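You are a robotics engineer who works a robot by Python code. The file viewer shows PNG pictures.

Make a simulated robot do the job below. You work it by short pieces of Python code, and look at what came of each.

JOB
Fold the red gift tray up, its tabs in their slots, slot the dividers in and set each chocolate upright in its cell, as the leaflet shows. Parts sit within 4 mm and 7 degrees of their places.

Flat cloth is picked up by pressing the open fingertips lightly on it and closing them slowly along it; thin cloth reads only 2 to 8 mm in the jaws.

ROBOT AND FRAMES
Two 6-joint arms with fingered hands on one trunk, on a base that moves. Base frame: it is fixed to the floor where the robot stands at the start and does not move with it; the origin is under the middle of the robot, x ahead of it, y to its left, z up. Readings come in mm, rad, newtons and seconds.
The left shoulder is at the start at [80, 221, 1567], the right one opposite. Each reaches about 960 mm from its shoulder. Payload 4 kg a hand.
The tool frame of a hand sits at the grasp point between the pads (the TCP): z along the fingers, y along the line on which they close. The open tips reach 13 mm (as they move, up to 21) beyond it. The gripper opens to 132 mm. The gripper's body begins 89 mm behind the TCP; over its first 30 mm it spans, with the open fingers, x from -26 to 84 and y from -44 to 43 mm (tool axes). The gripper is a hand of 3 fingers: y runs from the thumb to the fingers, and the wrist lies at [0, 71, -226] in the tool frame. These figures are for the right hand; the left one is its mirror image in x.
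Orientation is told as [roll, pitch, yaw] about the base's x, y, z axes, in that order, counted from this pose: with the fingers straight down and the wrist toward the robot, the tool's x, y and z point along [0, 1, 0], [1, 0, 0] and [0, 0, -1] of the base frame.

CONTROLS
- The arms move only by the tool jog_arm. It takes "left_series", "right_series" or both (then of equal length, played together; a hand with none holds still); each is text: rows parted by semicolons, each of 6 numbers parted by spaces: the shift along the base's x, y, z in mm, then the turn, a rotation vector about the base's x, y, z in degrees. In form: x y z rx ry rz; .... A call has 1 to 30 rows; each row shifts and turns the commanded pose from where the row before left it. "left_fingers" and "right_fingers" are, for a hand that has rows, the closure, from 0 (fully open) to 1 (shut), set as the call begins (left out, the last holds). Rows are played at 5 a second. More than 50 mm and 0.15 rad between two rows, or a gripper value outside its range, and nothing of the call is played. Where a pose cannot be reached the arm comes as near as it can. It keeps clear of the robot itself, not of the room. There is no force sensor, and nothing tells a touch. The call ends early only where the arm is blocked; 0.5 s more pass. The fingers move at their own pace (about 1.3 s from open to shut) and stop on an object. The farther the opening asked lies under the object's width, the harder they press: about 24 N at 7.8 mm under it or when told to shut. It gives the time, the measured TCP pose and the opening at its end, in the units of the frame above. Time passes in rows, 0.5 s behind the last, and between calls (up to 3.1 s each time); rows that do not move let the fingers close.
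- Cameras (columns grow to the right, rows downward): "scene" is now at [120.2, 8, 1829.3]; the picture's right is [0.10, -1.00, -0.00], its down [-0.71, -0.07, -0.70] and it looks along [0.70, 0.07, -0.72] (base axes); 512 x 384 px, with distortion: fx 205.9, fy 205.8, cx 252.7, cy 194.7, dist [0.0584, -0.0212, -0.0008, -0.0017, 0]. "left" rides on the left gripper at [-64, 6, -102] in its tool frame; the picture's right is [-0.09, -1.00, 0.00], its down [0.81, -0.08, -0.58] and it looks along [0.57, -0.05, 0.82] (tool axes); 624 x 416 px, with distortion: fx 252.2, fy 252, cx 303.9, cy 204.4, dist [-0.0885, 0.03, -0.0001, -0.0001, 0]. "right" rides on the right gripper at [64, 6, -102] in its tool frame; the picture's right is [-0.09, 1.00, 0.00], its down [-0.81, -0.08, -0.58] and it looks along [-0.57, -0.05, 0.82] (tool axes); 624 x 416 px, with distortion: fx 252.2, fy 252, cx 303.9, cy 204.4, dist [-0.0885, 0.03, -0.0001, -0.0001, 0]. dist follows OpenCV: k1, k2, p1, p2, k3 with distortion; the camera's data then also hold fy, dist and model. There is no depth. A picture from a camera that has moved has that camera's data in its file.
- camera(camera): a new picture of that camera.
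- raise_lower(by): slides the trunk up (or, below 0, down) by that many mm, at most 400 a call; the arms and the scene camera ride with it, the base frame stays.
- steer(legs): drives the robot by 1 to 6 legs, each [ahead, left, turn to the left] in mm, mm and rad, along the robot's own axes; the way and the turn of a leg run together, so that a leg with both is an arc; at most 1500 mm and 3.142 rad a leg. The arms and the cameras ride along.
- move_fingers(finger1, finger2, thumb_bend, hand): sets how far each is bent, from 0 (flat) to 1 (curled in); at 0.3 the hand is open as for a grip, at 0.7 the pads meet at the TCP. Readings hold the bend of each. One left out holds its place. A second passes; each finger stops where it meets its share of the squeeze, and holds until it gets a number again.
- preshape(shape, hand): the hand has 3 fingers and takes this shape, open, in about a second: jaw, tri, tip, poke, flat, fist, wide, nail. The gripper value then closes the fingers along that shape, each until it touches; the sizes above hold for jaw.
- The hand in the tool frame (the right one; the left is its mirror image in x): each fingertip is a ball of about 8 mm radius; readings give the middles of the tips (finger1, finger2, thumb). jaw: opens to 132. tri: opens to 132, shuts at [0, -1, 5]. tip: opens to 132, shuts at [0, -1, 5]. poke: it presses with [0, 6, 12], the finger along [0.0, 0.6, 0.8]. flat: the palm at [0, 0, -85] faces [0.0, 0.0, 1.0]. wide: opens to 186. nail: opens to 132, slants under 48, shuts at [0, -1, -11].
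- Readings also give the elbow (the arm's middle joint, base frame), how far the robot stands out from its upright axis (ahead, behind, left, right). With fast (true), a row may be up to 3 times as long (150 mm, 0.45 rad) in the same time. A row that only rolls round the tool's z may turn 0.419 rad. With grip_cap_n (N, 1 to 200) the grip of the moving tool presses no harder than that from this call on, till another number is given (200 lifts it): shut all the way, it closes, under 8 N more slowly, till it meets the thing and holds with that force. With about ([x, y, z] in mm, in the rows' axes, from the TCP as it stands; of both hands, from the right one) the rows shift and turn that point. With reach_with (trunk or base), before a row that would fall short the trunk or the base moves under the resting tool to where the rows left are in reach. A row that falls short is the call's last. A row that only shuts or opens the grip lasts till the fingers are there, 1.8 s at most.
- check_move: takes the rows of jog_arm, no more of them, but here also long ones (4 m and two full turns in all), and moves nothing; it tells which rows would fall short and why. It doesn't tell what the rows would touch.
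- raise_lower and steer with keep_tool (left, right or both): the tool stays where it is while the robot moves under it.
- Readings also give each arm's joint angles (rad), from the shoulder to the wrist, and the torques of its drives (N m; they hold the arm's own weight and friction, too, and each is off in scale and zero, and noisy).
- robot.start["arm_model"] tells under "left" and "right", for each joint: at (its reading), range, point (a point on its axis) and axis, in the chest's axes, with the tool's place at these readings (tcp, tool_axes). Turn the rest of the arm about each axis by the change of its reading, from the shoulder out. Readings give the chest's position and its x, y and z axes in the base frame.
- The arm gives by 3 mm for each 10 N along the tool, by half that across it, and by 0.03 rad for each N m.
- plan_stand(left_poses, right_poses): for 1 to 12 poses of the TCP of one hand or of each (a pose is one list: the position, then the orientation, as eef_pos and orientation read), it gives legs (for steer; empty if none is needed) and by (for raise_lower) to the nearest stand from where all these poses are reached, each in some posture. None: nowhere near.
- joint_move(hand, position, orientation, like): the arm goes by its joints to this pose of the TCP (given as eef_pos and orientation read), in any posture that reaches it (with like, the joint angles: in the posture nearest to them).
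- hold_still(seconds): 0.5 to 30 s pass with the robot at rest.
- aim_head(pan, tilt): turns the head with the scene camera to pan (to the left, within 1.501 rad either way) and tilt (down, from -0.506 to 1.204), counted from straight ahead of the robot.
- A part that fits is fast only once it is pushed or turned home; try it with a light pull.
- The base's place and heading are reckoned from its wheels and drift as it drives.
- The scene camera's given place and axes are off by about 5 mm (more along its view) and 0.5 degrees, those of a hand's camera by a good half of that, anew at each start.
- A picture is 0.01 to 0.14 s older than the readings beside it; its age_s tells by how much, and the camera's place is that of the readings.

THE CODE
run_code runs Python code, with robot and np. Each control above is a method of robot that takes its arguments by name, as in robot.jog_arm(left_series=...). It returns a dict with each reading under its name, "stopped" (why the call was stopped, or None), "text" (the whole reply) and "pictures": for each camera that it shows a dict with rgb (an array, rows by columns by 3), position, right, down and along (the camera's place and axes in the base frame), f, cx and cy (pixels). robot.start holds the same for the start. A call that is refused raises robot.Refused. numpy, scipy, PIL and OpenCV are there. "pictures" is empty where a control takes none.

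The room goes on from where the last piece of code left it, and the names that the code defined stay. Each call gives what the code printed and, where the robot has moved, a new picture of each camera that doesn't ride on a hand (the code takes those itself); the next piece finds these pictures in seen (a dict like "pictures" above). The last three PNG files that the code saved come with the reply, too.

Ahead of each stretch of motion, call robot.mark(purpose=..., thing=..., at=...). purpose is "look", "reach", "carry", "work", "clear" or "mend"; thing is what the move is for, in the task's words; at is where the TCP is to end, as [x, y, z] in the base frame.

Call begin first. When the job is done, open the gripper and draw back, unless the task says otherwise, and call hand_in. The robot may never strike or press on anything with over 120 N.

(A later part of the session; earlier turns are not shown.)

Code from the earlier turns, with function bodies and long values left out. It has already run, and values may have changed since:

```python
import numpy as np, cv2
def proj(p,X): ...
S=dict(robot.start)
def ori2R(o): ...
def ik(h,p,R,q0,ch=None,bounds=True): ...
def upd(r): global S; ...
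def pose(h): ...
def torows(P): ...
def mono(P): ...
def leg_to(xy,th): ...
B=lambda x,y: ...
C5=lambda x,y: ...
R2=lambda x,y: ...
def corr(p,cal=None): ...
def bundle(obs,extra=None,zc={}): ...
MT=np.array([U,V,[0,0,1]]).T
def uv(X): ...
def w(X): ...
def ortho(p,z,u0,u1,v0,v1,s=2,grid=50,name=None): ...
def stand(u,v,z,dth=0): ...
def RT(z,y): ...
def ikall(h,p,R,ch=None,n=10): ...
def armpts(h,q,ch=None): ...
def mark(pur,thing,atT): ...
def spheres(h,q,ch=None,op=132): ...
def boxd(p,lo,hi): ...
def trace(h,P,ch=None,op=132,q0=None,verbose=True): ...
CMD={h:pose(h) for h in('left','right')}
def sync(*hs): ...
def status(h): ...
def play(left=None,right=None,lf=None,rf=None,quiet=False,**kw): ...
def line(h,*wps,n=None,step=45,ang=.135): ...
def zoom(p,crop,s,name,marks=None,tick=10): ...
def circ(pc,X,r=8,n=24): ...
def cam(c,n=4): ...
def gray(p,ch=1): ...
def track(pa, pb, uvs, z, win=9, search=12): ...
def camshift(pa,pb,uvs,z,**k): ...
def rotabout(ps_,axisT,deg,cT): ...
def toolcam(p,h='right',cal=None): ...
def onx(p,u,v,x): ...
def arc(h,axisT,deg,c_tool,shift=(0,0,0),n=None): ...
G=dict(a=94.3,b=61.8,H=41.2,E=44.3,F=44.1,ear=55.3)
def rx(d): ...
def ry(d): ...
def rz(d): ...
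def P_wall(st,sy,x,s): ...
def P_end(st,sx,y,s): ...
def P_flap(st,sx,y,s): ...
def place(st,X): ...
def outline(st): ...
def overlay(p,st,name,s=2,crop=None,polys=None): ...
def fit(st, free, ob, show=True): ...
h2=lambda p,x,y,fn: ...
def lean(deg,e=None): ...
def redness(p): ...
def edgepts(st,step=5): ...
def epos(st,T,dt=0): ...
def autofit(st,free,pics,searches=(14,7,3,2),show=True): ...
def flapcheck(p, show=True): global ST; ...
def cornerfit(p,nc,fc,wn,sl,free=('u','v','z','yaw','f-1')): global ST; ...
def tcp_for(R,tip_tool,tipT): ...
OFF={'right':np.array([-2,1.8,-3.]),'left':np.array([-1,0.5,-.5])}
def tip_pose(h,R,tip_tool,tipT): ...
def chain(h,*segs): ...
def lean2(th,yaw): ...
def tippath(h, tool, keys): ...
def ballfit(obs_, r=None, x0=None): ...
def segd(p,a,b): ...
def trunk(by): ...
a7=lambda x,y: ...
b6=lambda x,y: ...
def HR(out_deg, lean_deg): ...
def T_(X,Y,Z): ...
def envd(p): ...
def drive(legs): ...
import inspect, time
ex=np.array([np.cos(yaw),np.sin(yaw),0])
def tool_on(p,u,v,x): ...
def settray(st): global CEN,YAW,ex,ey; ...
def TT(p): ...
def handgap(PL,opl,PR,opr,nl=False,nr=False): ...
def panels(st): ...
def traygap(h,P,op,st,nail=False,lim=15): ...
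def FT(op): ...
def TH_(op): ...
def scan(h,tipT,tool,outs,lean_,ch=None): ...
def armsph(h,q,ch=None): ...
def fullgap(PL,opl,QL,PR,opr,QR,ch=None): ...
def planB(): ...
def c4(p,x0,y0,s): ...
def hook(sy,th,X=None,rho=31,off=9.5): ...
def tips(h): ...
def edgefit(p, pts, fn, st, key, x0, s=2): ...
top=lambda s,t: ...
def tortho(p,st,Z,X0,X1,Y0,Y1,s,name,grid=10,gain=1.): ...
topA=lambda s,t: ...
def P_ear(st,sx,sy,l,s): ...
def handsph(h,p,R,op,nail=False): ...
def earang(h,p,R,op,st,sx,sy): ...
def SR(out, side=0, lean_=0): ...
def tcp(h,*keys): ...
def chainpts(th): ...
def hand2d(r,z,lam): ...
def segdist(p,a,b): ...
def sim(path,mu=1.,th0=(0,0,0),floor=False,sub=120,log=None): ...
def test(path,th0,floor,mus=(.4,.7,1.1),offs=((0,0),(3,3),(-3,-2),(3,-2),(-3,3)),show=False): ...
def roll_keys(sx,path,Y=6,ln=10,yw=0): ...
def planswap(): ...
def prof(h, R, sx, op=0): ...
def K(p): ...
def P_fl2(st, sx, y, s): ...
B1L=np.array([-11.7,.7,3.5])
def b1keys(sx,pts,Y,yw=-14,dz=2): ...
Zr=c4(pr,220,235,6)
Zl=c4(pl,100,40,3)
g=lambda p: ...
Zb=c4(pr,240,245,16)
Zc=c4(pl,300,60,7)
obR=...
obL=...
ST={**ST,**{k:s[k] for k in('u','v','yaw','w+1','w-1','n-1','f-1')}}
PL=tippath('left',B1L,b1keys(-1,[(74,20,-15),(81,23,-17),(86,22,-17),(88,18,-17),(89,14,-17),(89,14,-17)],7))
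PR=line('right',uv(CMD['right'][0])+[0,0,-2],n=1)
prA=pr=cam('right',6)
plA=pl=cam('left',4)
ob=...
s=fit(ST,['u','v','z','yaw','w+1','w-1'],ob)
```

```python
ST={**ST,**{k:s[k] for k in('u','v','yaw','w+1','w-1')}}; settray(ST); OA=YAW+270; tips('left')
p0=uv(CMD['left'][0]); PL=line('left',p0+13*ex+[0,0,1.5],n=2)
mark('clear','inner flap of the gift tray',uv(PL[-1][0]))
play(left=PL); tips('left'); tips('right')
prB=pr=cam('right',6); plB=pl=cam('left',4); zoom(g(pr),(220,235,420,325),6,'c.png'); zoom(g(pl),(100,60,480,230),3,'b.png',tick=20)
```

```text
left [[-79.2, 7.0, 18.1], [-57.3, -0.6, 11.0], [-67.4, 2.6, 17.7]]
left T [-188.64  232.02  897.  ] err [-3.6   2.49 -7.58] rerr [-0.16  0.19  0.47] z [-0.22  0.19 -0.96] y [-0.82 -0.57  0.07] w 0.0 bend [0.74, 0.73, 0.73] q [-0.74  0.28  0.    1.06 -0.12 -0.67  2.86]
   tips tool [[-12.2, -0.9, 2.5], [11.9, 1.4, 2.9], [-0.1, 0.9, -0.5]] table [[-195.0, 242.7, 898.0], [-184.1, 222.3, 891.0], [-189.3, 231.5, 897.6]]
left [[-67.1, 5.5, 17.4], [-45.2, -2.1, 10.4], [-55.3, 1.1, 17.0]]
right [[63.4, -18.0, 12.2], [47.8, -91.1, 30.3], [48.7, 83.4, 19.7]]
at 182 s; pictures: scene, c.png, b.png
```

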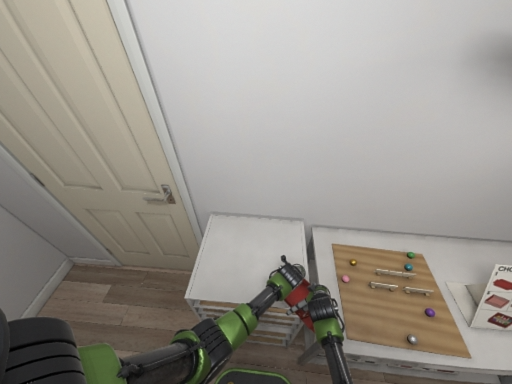

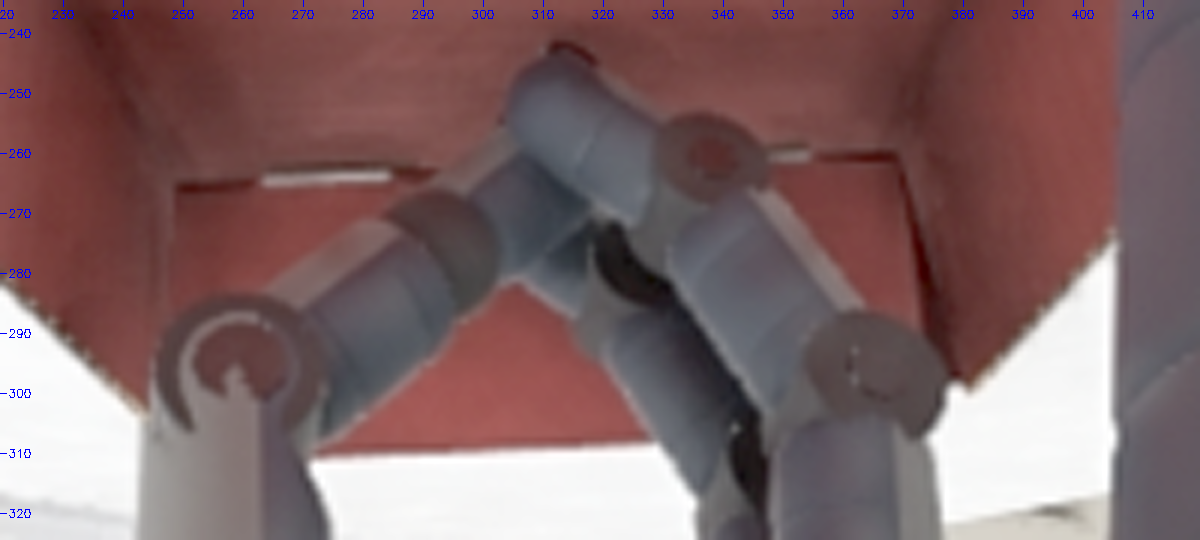

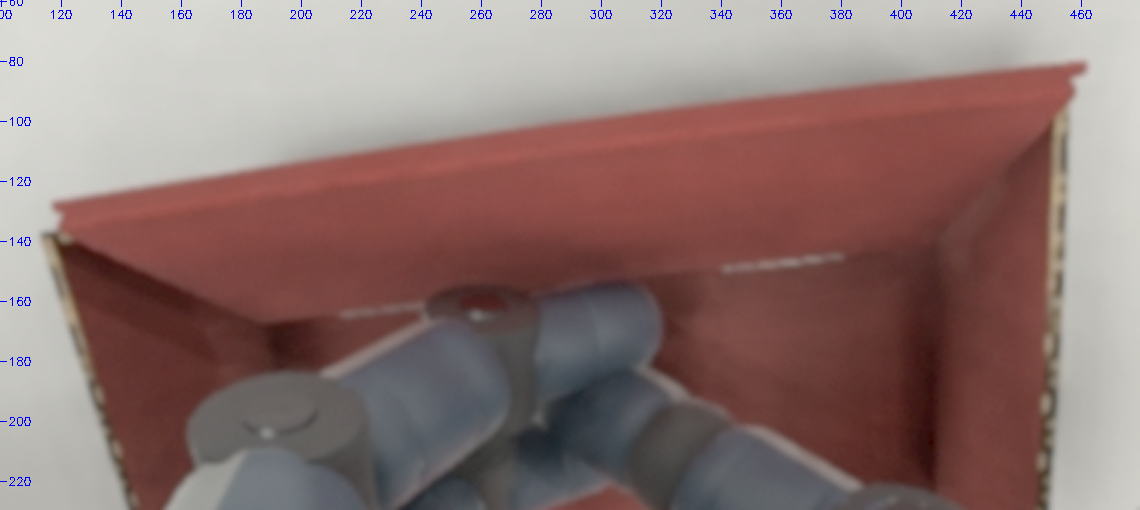

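```python
zoom(g(plA),(0,0,624,416),2,'a.png',tick=50); zoom(g(plA),(220,120,340,210),10,'b.png'); zoom(g(plA),(400,110,470,180),14,'c.png')
```

```text
at 182 s; pictures: a.png, b.png, c.png
```

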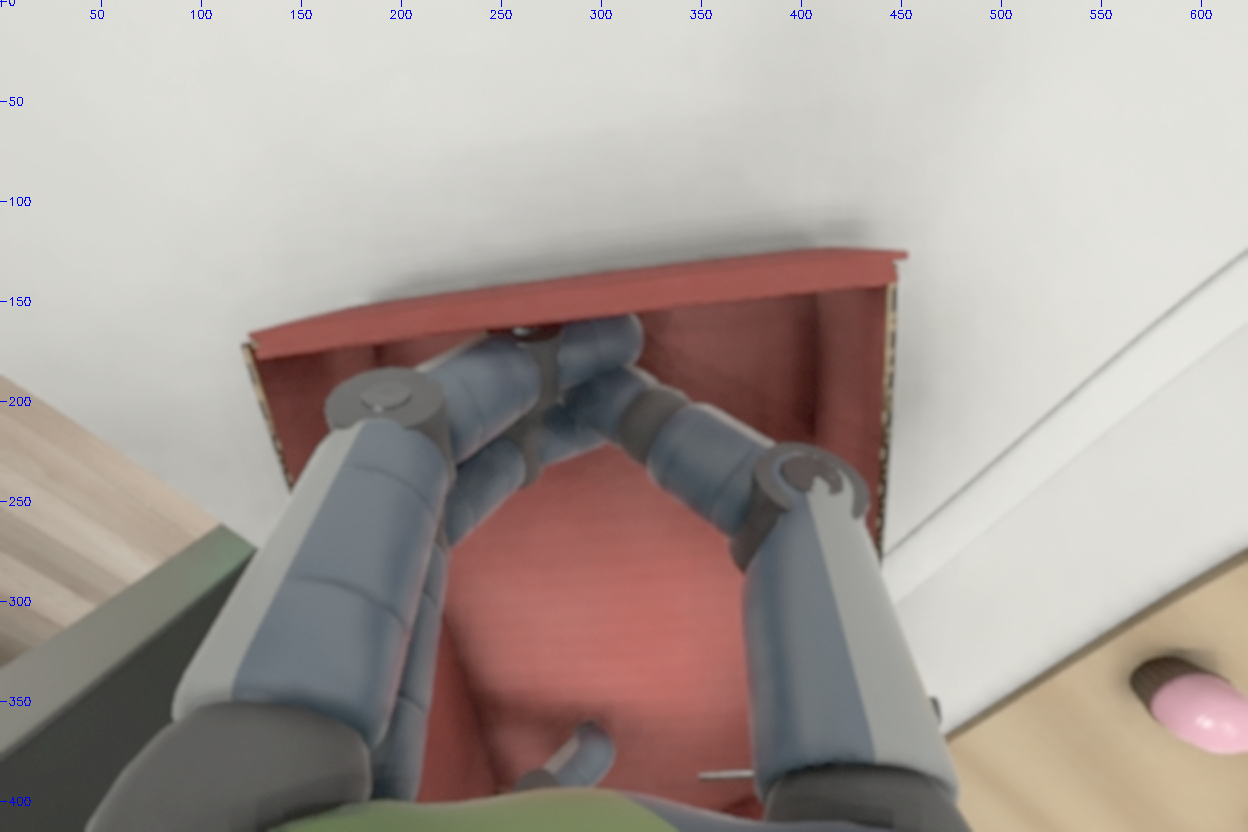

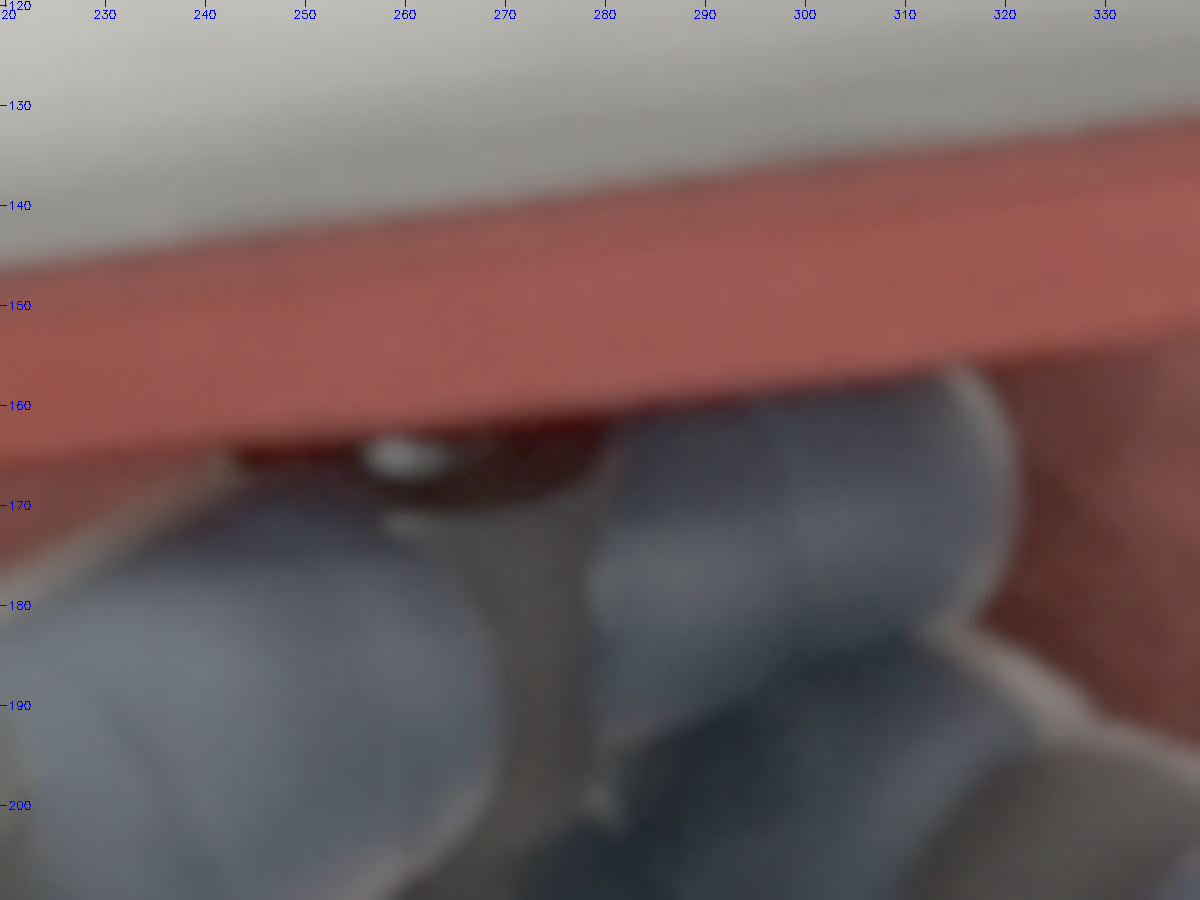

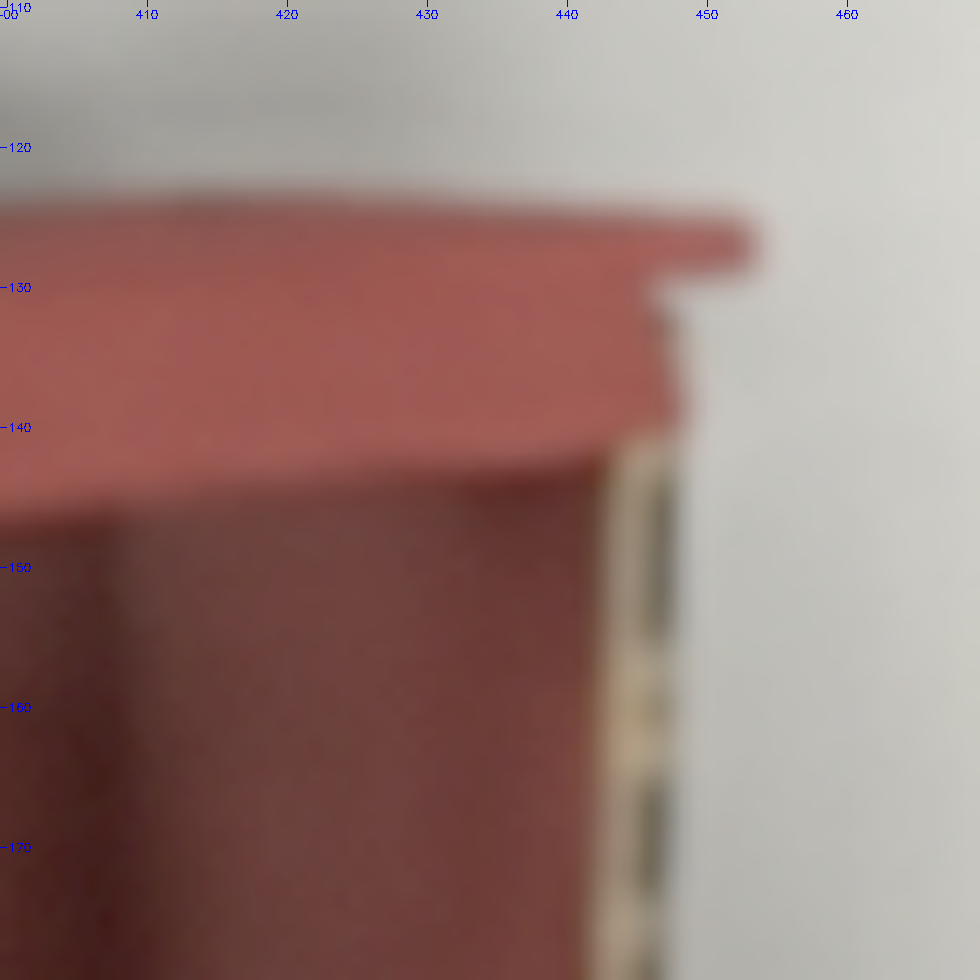

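```python
def Pe(s,y,h,out):
    t=np.radians(s['n-1']); return P_end(s,-1,y,h)+out*np.array([-np.sin(t),0,-np.cos(t)])+[0,0,-.75]
ob=[(plA,453.5,125,lambda s:Pe(s,60.9,42.8,.75)),(plA,124.5,166.5,lambda s:Pe(s,-60.9,42.8,.75)),(plA,420,123,lambda s:[-97,60.9,-1]),(plA,178,152.5,lambda s:[-97,-60.9,-1]),(plA,349.5,387.5,lambda s:[91.7,19.2,0]),
(plA,447.5,141,lambda s:[-s['r2'],58.3,s['z2']]),(plA,129,179,lambda s:[-s['r2'],-58.3,s['z2']])]
s=fit({**ST,'n-1':90,'r2':91,'z2':43},['u','v','z','yaw','n-1','r2','z2'],ob)
Sx=plA['S']; p0=np.array(Sx['left_eef_pos']); R0=ori2R(Sx['left_orientation'])
def toS(s,X): return (uv(X)-[s['u'],s['v'],s['z']])@rz(s['yaw'])
print('tips',[toS(s,p0+R0@np.array(t)).round(1) for t in Sx['left_fingertips']],'cam',toS(s,corr(plA)['position']).round(1))
for n,(u,v),x in [('ball',(304,170),-12),('dj disc',(260,163.5),-22),('mj disc',(193,198),-23)]:
    t=tool_on(plA,u,v,x); print(n,t,toS(s,p0+R0@t).round(1))
# right picture with the same unknowns
ob=[h2(prA,512,180,lambda s:[91.7,19.2,0]),h2(prA,711,169,lambda s:[91.7,-19.2,0]),h2(prA,299,183,lambda s:[96,61,0]),h2(prA,931,152,lambda s:[96,-61,0]),(prA,292.5,263.2,lambda s:[-91.7,19.2,0]),(prA,268,263.8,lambda s:[-91.7,45.1,0]),(prA,358.5,260.8,lambda s:[-91.7,-45.1,0]),
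(prA,269.3,265.5,lambda s:[-s['rt'],42.3,s['zt']]),(prA,289.7,264.8,lambda s:[-s['rt'],22,s['zt']]),(prA,341.5,263,lambda s:[-s['rt'],-22,s['zt']]),(prA,356.5,262.8,lambda s:[-s['rt'],-42.3,s['zt']]),(prA,253,266.5,lambda s:[-s['rt'],55.2,s['zt']+1]),(prA,372,263,lambda s:[-s['rt'],-55.2,s['zt']+1])]
t=fit({**ST,'rt':90,'zt':1},['u','v','z','yaw','rt','zt'],ob)
```

```text
{'u': -145.8, 'v': 193.0, 'z': 882.0, 'yaw': -43.0, 'n-1': 91.3, 'r2': 91.1, 'z2': 43.7} res [1.8 0.7 9.3 2.5 3.9 2.2 1.7]
tips [array([-81.9,   4.4,  16.7]), array([-60. ,  -3.2,   9.7]), array([-70.1,  -0. ,  16.3])] cam [-101.6   14.   131.5]
ball [-12.   -6.2 129.7] [-118.1    8.3 -105.3]
dj disc [-22.  -74.6 226.5] [-141.8   76.3 -199.9]
mj disc [-23.  -88.2  63.3] [-91.9  91.3 -44.7]
{'u': -149.9, 'v': 192.6, 'z': 880.2, 'yaw': -42.7, 'rt': 78.7, 'zt': 6.3} res [2.  2.2 1.5 2.7 1.2 0.5 0.3 1.3 0.2 4.8 2.1 1.4 0.6]
at 182 s; pictures: none, as the robot has not moved
```

```python
Zr=c4(prB,220,235,6); zoom(prB,(0,0,624,416),2,'a.png',tick=50)
def prof2(h,R,sx,op,tip):
    a,r,n=handsph(h,w(T_(0,0,0))-R@tip,R,op); t=TT(a); return [round(float(max((sx*t[k,0]+np.sqrt(r[k]**2-(t[k,2]-z)**2)) for k in range(54) if abs(t[k,2]-z)<r[k])),1) for z in(0,6,12,18,24,30)]
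q0=np.array(S['left_joint angles'])
for yw,l,op in ((-14,-17,0),(-14,-20,50),(-11,-19,50),(-14,-22,50),(-20,-22,50)):
    R=SR(OA+yw,-l,0); tip=np.array([-12,31,5.]) if op else B1L; q,e=ik('left',w(T_(-84,-28,19))-R@tip,R,q0,bounds=False); PP=[(w(T_(-84,-28,19))-R@tip,R)]
    print(yw,l,op,q[[4,5,6]].round(2),prof2('left',R,-1,op,tip),handgap(PP,op,[pose('right')],132),traygap('left',PP,op,{**ST,'n-1':90,'f-1':180,'w+1':90,'w-1':88},lim=5))
```

```text
-14 -17 0 [-0.04 -0.7   2.74] [8.6, 9.2, 10.0, 9.6, 9.2, 8.8] (-18.8, 'body', 'cam', 0) {'base': (-2.0, 'f tip', 0), 'w-1': (-9.3, 'f mid', 0), 'n-1': (-3.1, 'f tip', 0), 'f-1': (-3.2, 'f tip', 0), 'e-1-1': (-5.5, 'f tip', 0), 'cab': (0.5, 'f tip', 0)}
-14 -20 50 [-0.16 -0.65  2.84] [8.5, 7.7, 7.0, 6.1, 4.6, 3.0] (-33.1, 'wrist', 'cam', 0) {'base': (-3.8, 'thumb tip', 0), 'w-1': (2.5, 'f mid', 0), 'n-1': (-1.3, 'f tip', 0), 'f-1': (-1.4, 'f tip', 0), 'e-1-1': (-3.7, 'f tip', 0), 'w+1': (2.7, 'thumb prox', 0), 'cab': (-1.3, 'thumb tip', 0)}
-11 -19 50 [-0.19 -0.65  2.91] [8.4, 7.5, 6.8, 5.8, 4.3, 2.8] (-30.6, 'wrist', 'cam', 0) {'base': (-3.0, 'f tip', 0), 'w-1': (3.5, 'f mid', 0), 'n-1': (-1.2, 'f tip', 0), 'f-1': (-1.3, 'f tip', 0), 'e-1-1': (-3.6, 'f tip', 0), 'w+1': (2.3, 'thumb mid', 0), 'cab': (-0.5, 'f tip', 0)}
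-14 -22 50 [-0.22 -0.65  2.88] [8.5, 7.6, 6.6, 5.5, 3.7, 2.0] (-37.3, 'wrist', 'cam', 0) {'base': (-4.7, 'thumb tip', 0), 'w-1': (2.1, 'f mid', 0), 'n-1': (-1.3, 'f tip', 0), 'f-1': (-1.4, 'f tip', 0), 'e-1-1': (-3.7, 'f tip', 0), 'w+1': (2.0, 'thumb prox', 0), 'cab': (-2.2, 'thumb tip', 0)}
-20 -22 50 [-0.11 -0.68  2.71] [8.7, 8.0, 7.4, 6.7, 5.0, 3.4] (-37.7, 'wrist', 'cam', 0) {'base': (-6.8, 'thumb tip', 0), 'w-1': (0.8, 'f mid', 0), 'n-1': (-1.5, 'f tip', 0), 'f-1': (-1.6, 'f tip', 0), 'e-1-1': (-3.9, 'f tip', 0), 'w+1': (4.8, 'thumb prox', 0), 'cab': (-4.5, 'thumb tip', 0)}
at 182 s; pictures: a.png
```

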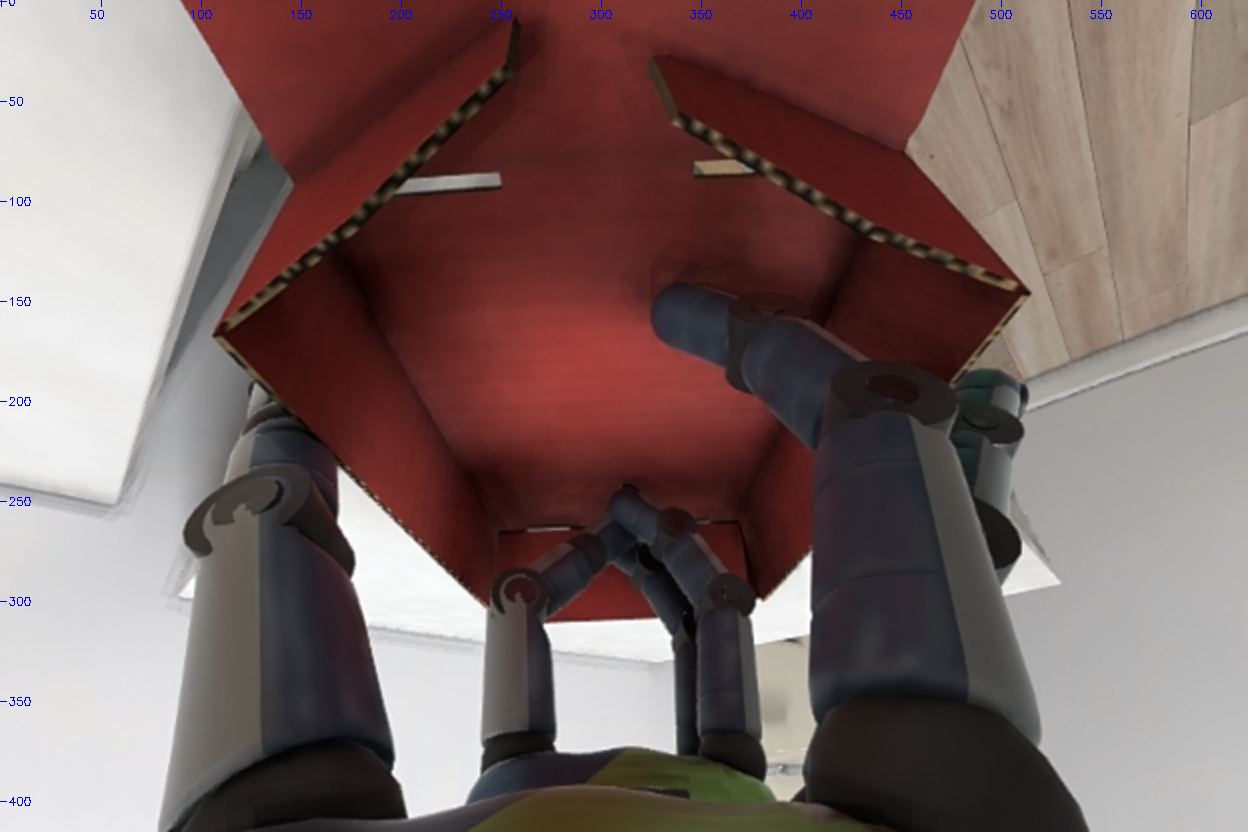

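```python
R0=np.array([[0,1,0],[1,0,0],[0,0,-1.]]); status('right'); tips('left')
# names that the helpers rely on
used=set()
for k,f in list(globals().items()):
    if inspect.isfunction(f): used|={n for n in f.__code__.co_names if n in globals() and not callable(globals()[n]) and not inspect.ismodule(globals()[n])}
print(sorted(used))
for yw,l,op in ((-14,-17,0),(-14,-17,50),(-11,-15,50),(-8,-13,50),(-8,-14,40)):
    R=SR(OA+yw,-l,0); tip=np.array([-12,31-(50-op)*.5,5.]) if op else B1L; Y=-tip[1]+3; q,e=ik('left',w(T_(-83,Y,19))-R@tip,R,q0,bounds=False); PP=[(w(T_(-83,Y,19))-R@tip-MT@OFF['left'],R)]
    print(yw,l,op,q[[4,5,6]].round(2),prof2('left',R,-1,op,tip),handgap(PP,op,[pose('right')],132),traygap('left',PP,op,{**ST,'n-1':90,'f-1':180,'w+1':90,'w-1':88},lim=5))
```

```text
right T [-108.66  158.33  903.1 ] err [-8.97  2.13  8.86] rerr [0.23 0.18 0.06] z [-0.26  0.23 -0.94] y [-0.65 -0.76 -0.  ] w 86.6 bend [0.62, 0.1, 0.09] q [-0.11 -0.31  0.    1.7  -0.46 -0.72 -1.94]
   tips tool [[11.9, 21.0, 6.6], [-12.0, 93.4, -4.0], [-0.2, -80.9, 3.1]] table [[-115.5, 136.6, 892.8], [-176.8, 93.7, 910.9], [-57.1, 220.7, 900.3]]
left [[-67.1, 5.5, 17.4], [-45.2, -2.1, 10.4], [-55.3, 1.1, 17.0]]
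['AM', 'CAL', 'CEN', 'CMD', 'CORN', 'CT', 'EG', 'EL', 'ET', 'FC', 'FL', 'G', 'IDX', 'LF', 'MT', 'O', 'OA', 'OFF', 'OP', 'R0', 'RB', 'RH', 'RHR', 'S', 'SL', 'ST', 'ST0', 'T', 'TH', 'XH', 'XR', 'YAW', 'ZC', 'ct', 'eu', 'ex', 'ey', 'path', 'pl1', 'pr1', 'ps1', 'ps35', 'ps5', 'robot', 'x']
-14 -17 0 [-0.05 -0.67  2.76] [8.6, 9.2, 10.0, 9.6, 9.2, 8.8] (43.7, 'wrist', 'wrist', 0) {'base': (4.4, 'f tip', 0), 'n-1': (3.1, 'f tip', 0), 'f-1': (3.0, 'f tip', 0), 'e-1-1': (1.2, 'f tip', 0), 'e-1+1': (3.5, 'f tip', 0)}
-14 -17 50 [-0.07 -0.67  2.78] [8.5, 7.9, 7.6, 7.1, 5.8, 4.6] (36.0, 'wrist', 'wrist', 0) {'base': (4.0, 'thumb tip', 0), 'w-1': (4.1, 'f mid', 0), 'n-1': (4.8, 'f tip', 0), 'f-1': (4.8, 'f tip', 0), 'e-1-1': (2.6, 'f tip', 0)}
-11 -15 50 [-0.06 -0.66  2.83] [8.4, 7.8, 7.6, 7.1, 6.0, 4.9] (41.8, 'wrist', 'wrist', 0) {'base': (5.0, 'f tip', 0), 'n-1': (4.9, 'f tip', 0), 'f-1': (4.8, 'f tip', 0), 'e-1-1': (2.7, 'f tip', 0)}
-8 -13 50 [-0.06 -0.66  2.88] [8.3, 7.7, 7.5, 7.1, 6.2, 5.2] (47.7, 'wrist', 'wrist', 0) {'n-1': (5.0, 'f tip', 0), 'f-1': (4.9, 'f tip', 0), 'e-1-1': (2.8, 'f tip', 0), 'w+1': (4.3, 'thumb mid', 0)}
-8 -14 40 [-0.09 -0.65  2.9 ] [8.3, 7.8, 7.5, 7.1, 6.2, 5.2] (45.8, 'wrist', 'wrist', 0) {'n-1': (4.9, 'f tip', 0), 'f-1': (4.9, 'f tip', 0), 'e-1-1': (2.8, 'f tip', 0)}
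at 182 s; pictures: none, as the robot has not moved
```

```python
ST.update(u=-145.8,v=193.,z=882.,yaw=-43.); settray(ST); OA=YAW+270; OFF['left']=np.array([-3.5,2.5,-7.5]); B1o=np.array([-12,28,5.])
PL=tippath('left',B1o,b1keys(-1,[(75,18,-17),(78,20,-17),(82,21,-17),(85,20.5,-17),(86,18,-17),(86,16,-17),(86,16,-17)],-24,yw=-10,dz=0))
print(np.array(torows(PL)).round(1)); trace('left',PL,op=44)
mark('mend','tabs of the gift tray',uv(PL[-1][0]))
play(left=PL,lf=1-44/132); tips('left'); tips('right')
prA=pr=cam('right',6); plA=pl=cam('left',4); zoom(g(pr),(235,245,395,320),7,'c.png'); zoom(g(pl),(100,60,480,230),3,'b.png',tick=20); zoom(pr,(0,0,624,416),2,'a.png',tick=50)
```

```text
[[ 2.1  0.4  2.8  0.4 -1.1  2.9]
 [-0.9  2.9  2.   0.   0.   0. ]
 [-1.2  3.8  1.   0.   0.   0. ]
 [-0.9  2.9 -0.5  0.   0.   0. ]
 [-0.3  1.  -2.5  0.   0.   0. ]
 [ 0.   0.  -2.   0.   0.   0. ]
 [ 0.   0.   0.   0.   0.   0. ]]
left ikerr 0.0 maxdq 0.09 q6 -0.69 -0.67 q7 2.85 2.94 {'leaflet': (701, 'hand', 1), 'table': (169, 'finger', 0), 'cab': (12, 'finger', 0), 'wall': (304, 'cam', 7), 'div': (354, 'finger', 0)}
left T [-192.46  239.73  901.1 ] err [-1.01  1.37 -4.3 ] rerr [ 0.11 -0.19  0.39] z [-0.21  0.2  -0.96] y [-0.79 -0.61  0.05] w 45.0 bend [0.55, 0.57, 0.57] q [-0.73  0.28  0.    1.06 -0.16 -0.66  2.93]
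   tips tool [[-12.0, 33.5, 6.0], [12.9, 29.8, 5.4], [0.1, -31.4, 4.6]] table [[-227.1, 229.6, 900.4], [-209.7, 212.7, 893.6], [-168.6, 259.8, 895.2]]
left [[-84.4, -28.7, 18.4], [-60.2, -29.2, 11.6], [-62.2, 33.3, 13.2]]
right [[60.3, -20.6, 10.9], [44.7, -93.8, 29.0], [45.9, 80.7, 18.7]]
at 184 s; pictures: scene, c.png, b.png, a.png
```

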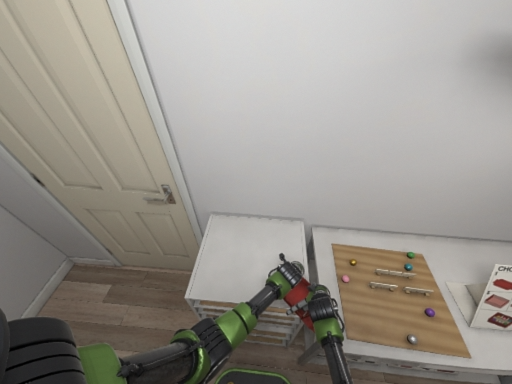

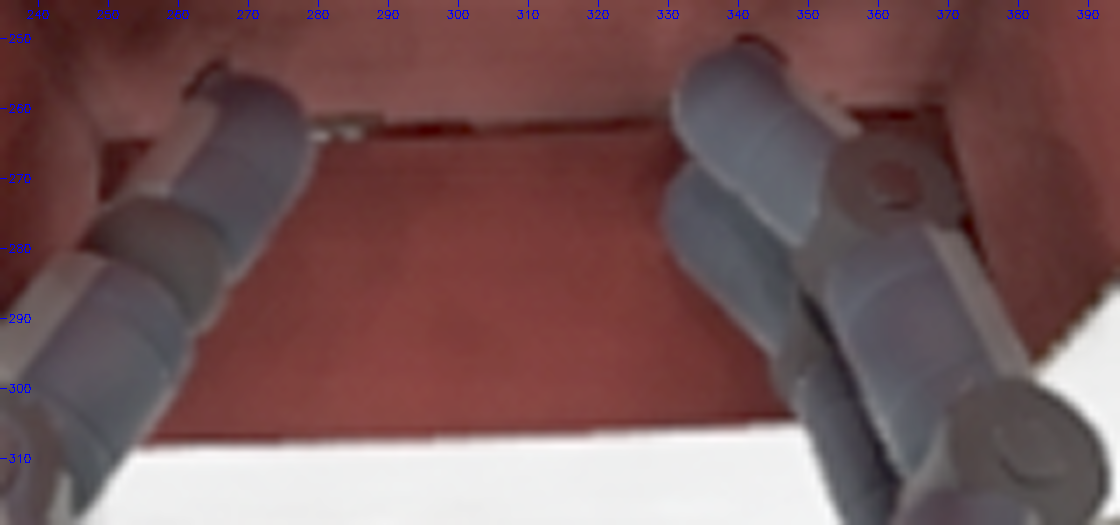

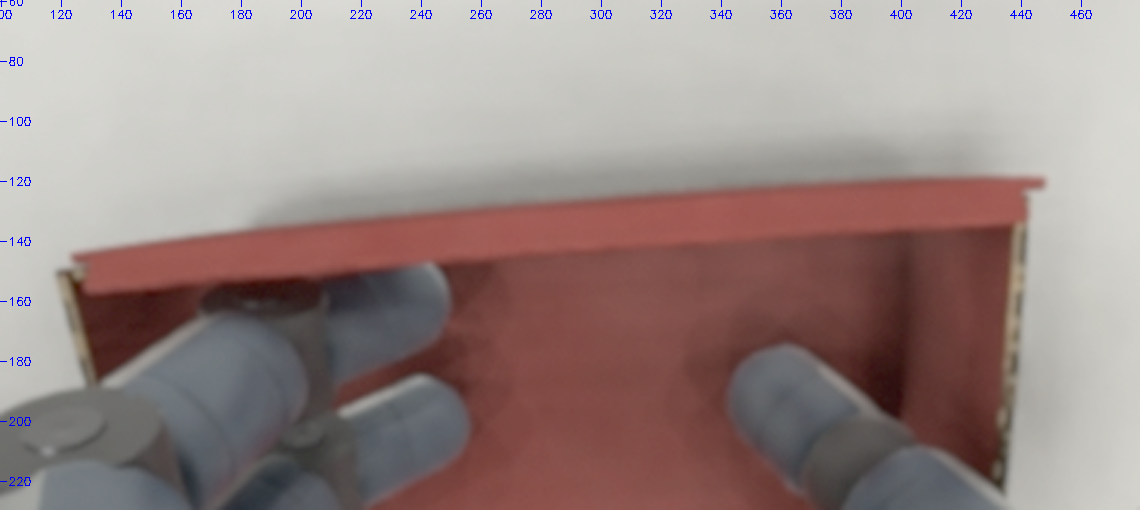

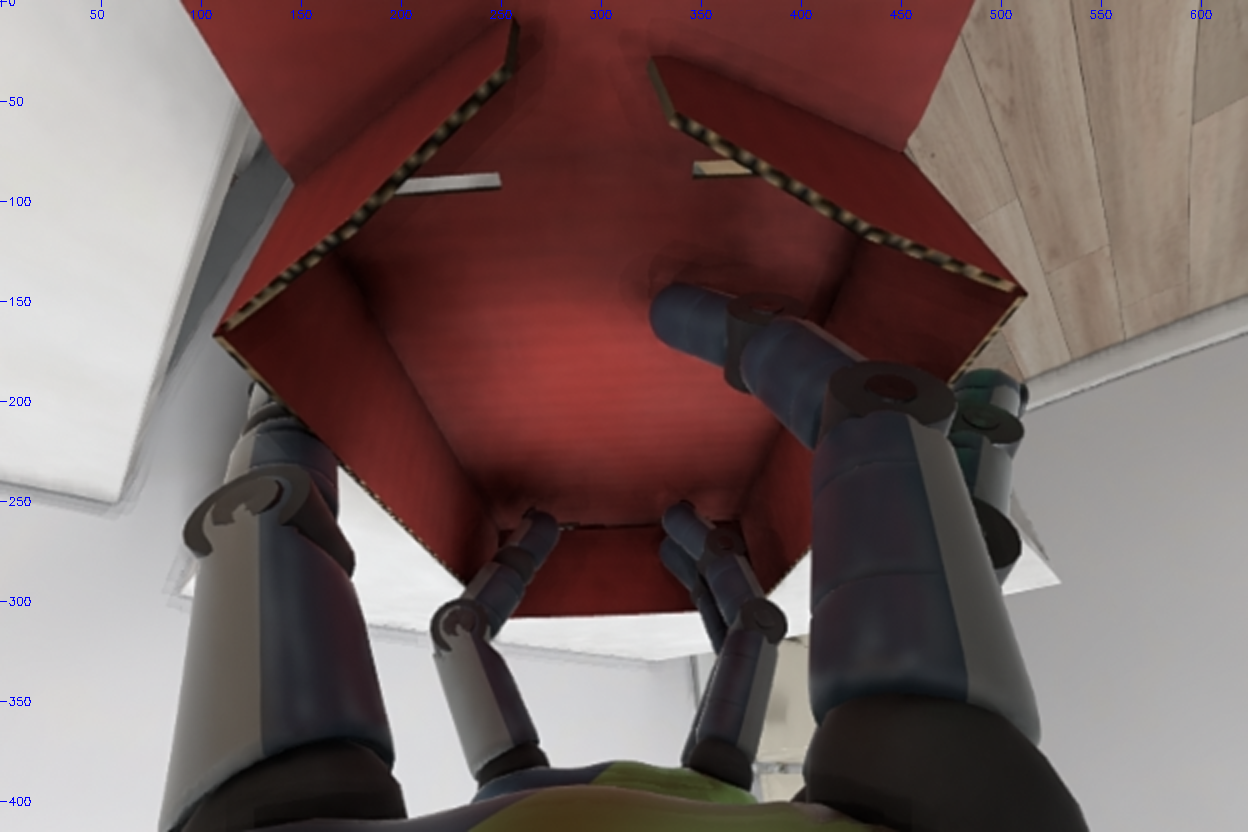

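```python
p0=uv(CMD['left'][0]); PL=line('left',p0+14*ex+[0,0,3],n=2)
mark('clear','inner flap of the gift tray',uv(PL[-1][0]))
play(left=PL); tips('left'); tips('right')
prB=pr=cam('right',6); plB=pl=cam('left',4); zoom(g(pr),(235,245,395,320),7,'c.png'); zoom(g(pl),(100,60,480,230),3,'b.png',tick=20)
```

```text
left T [-184.8   231.06  902.5 ] err [-3.59  2.24 -5.9 ] rerr [0.08 0.22 0.38] z [-0.22  0.2  -0.96] y [-0.79 -0.61  0.05] w 43.8 bend [0.56, 0.57, 0.57] q [-0.75  0.28  0.    1.07 -0.19 -0.67  2.96]
   tips tool [[-13.2, 31.7, 4.7], [12.9, 29.8, 5.4], [0.3, -32.4, 5.2]] table [[-218.4, 222.7, 903.5], [-202.1, 204.0, 895.2], [-160.2, 251.7, 895.7]]
left [[-73.4, -27.8, 21.5], [-48.7, -30.3, 13.2], [-50.6, 33.1, 13.7]]
right [[60.3, -20.5, 10.8], [44.7, -93.7, 28.8], [45.8, 80.8, 18.7]]
at 185 s; pictures: scene, c.png, b.png
```

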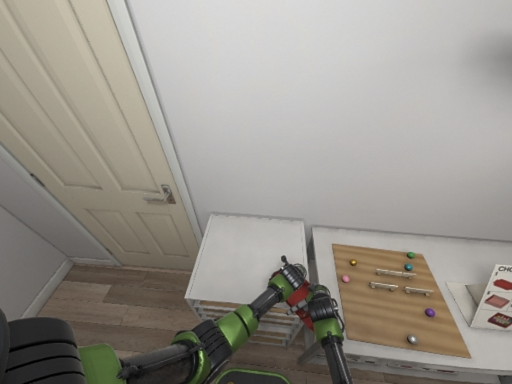

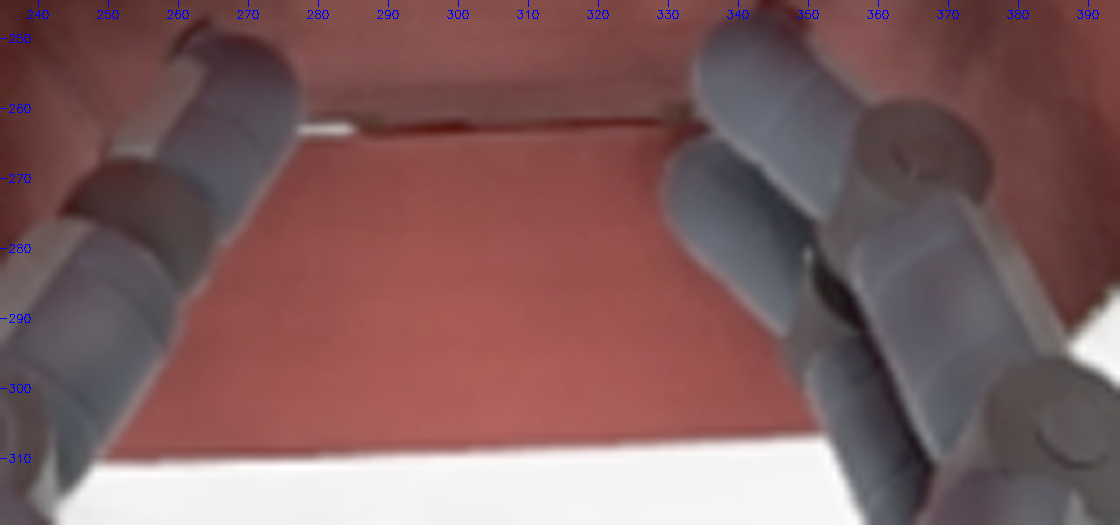

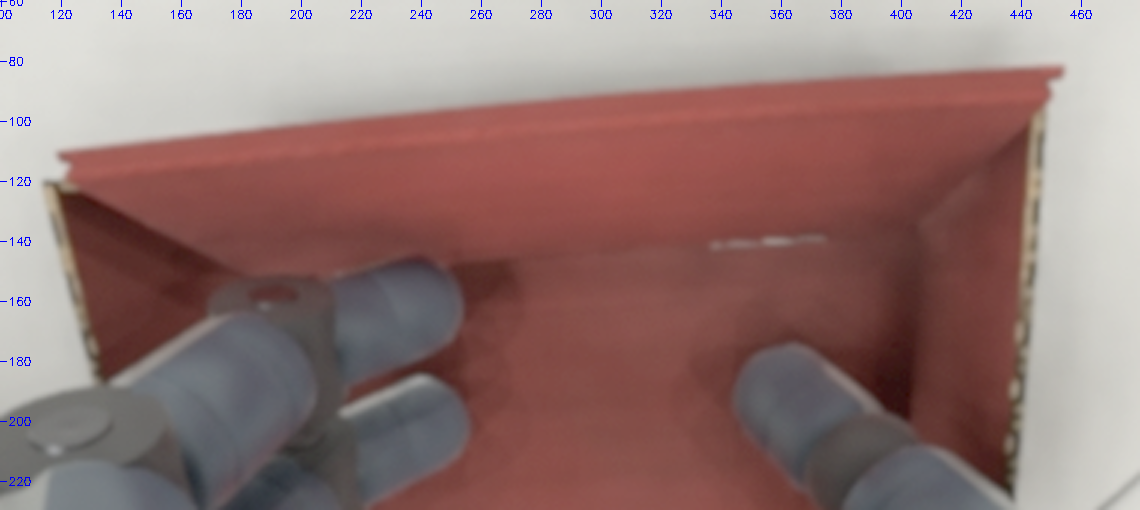

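```python
mark('mend','tabs of the gift tray',T_(-66,2,20))
r=upd(robot.move_fingers(thumb_bend=.21,finger2=.20,hand='right')); tips('right')
pr0=cam('right',3); pl0=cam('left',3)
zoom(g(pl0),(100,60,480,230),3,'b.png',tick=20); zoom(pr0,(0,0,624,416),2,'a.png',tick=50)
```

```text
right [[61.8, -20.5, 10.1], [43.7, -85.9, 23.6], [48.7, 85.5, 22.2]]
at 187 s; pictures: scene, b.png, a.png
```

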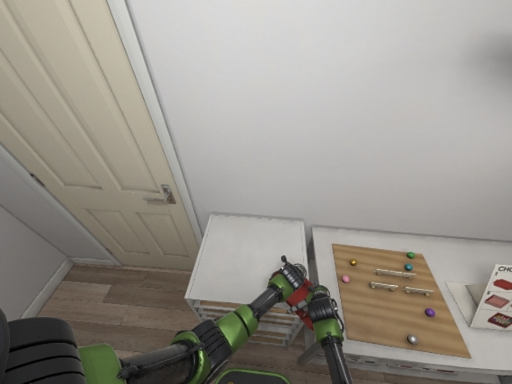

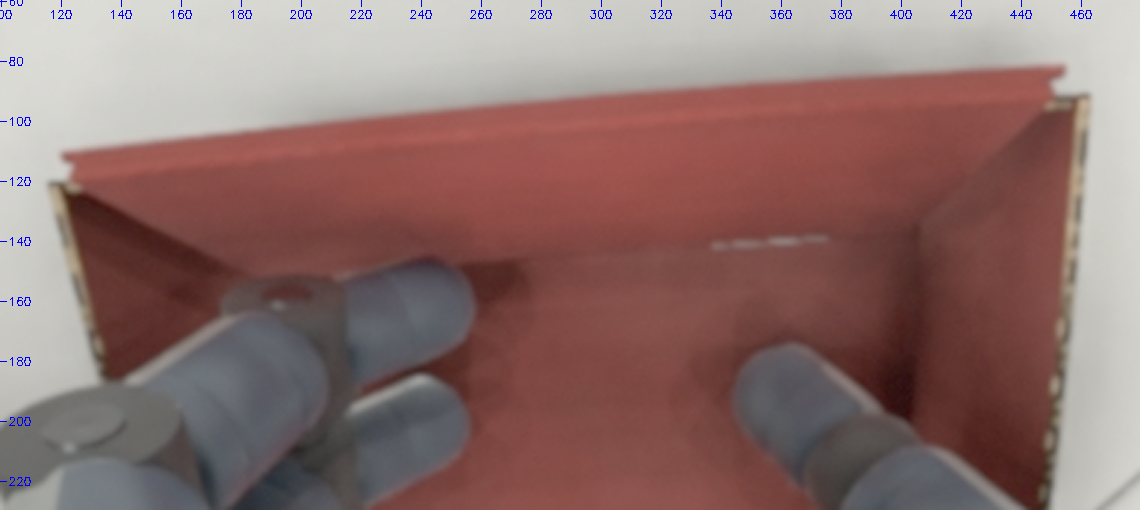

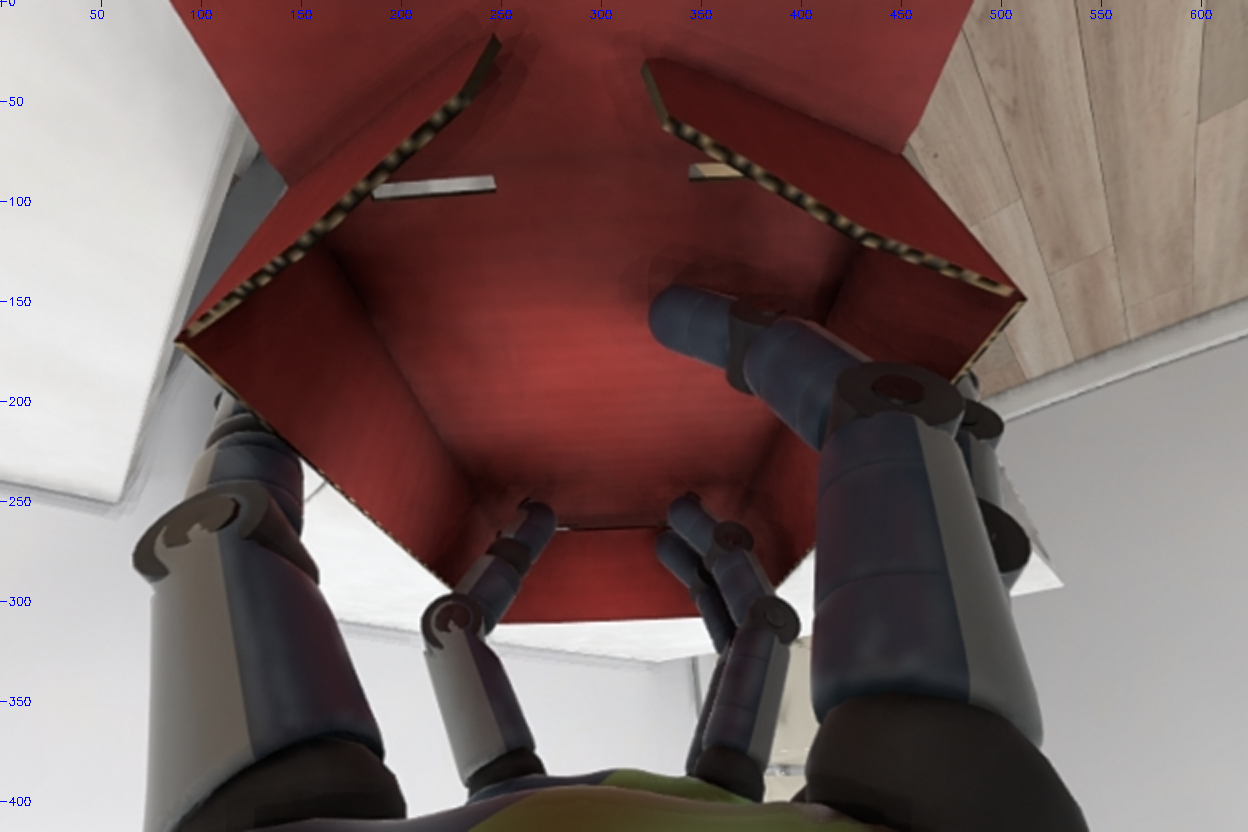

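```python
r=upd(robot.move_fingers(thumb_bend=.245,finger2=.235,hand='right')); tips('right')
pr0=cam('right',3); pl0=cam('left',3)
zoom(g(pl0),(100,60,480,230),3,'b.png',tick=20); zoom(pr0,(0,0,624,416),2,'a.png',tick=50); tips('left')
```

```text
right [[61.3, -20.6, 9.6], [42.8, -80.5, 20.2], [45.4, 76.8, 15.7]]
left [[-72.2, -25.5, 20.3], [-48.9, -29.7, 12.8], [-50.8, 33.7, 13.3]]
at 188 s; pictures: scene, b.png, a.png
```

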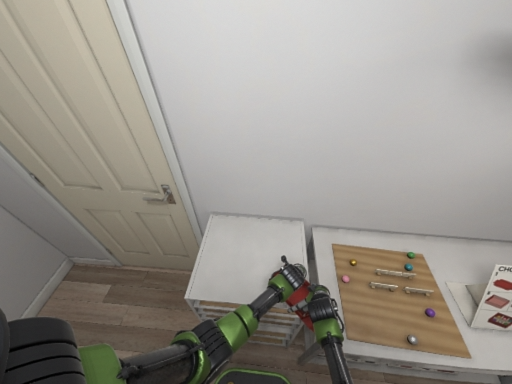

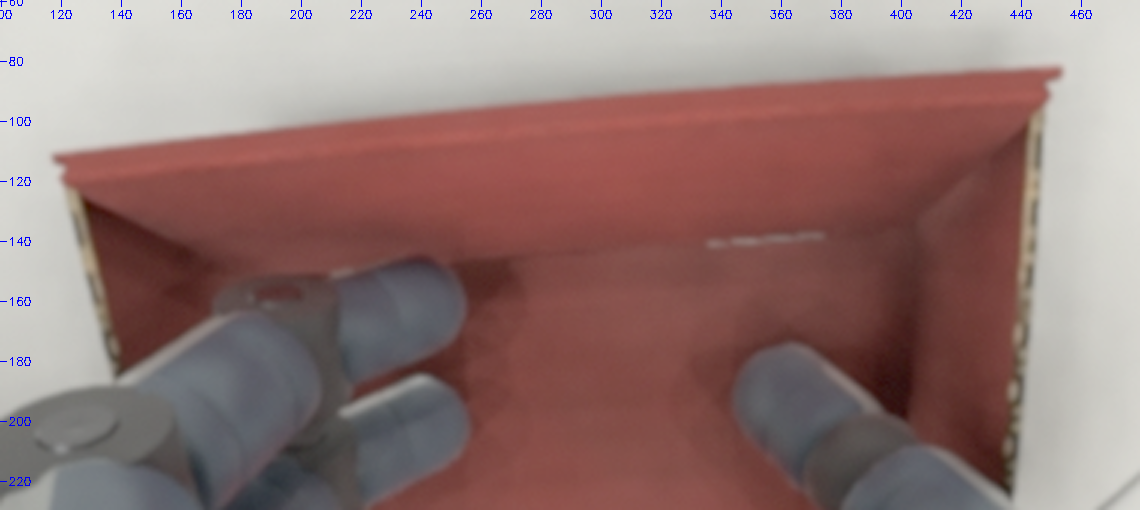

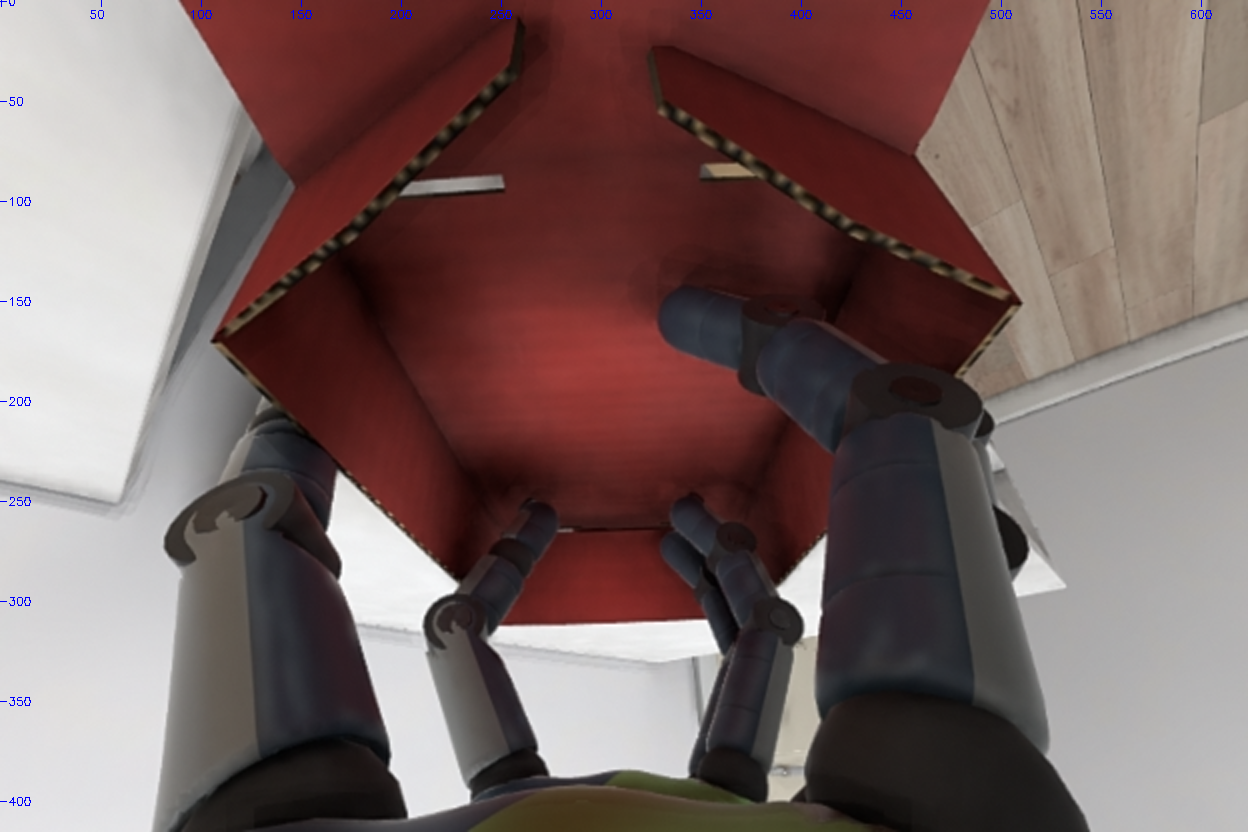

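```python
B1o=np.array([-12,30,5.])
PL=tippath('left',B1o,b1keys(-1,[(79,21,-17),(83,23,-17),(86,22,-17),(86.5,18,-17),(86.5,15,-16)],-26,yw=-10,dz=0))
mark('work','tabs of the gift tray',uv(PL[-1][0]))
play(left=PL); tips('left'); tips('right')
prA=pr=cam('right',6); plA=pl=cam('left',4); zoom(g(pr),(235,245,395,320),7,'c.png'); zoom(g(pl),(100,60,480,230),3,'b.png',tick=20)
```

```text
left T [-192.5   241.88  901.7 ] err [-0.92  3.42 -2.91] rerr [0.2  0.09 0.6 ] z [-0.21  0.19 -0.96] y [-0.79 -0.61  0.05] w 43.9 bend [0.57, 0.57, 0.57] q [-0.72  0.28  0.    1.06 -0.14 -0.66  2.92]
   tips tool [[-11.7, 29.1, 4.5], [12.9, 29.8, 5.4], [-0.3, -29.0, 4.0]] table [[-223.1, 233.8, 902.0], [-209.6, 214.7, 894.4], [-170.7, 260.7, 896.6]]
left [[-84.4, -22.9, 20.0], [-61.4, -27.6, 12.4], [-64.4, 32.6, 14.6]]
right [[61.1, -20.7, 9.9], [42.6, -80.6, 20.7], [45.4, 76.8, 16.0]]
at 190 s; pictures: scene, c.png, b.png
```

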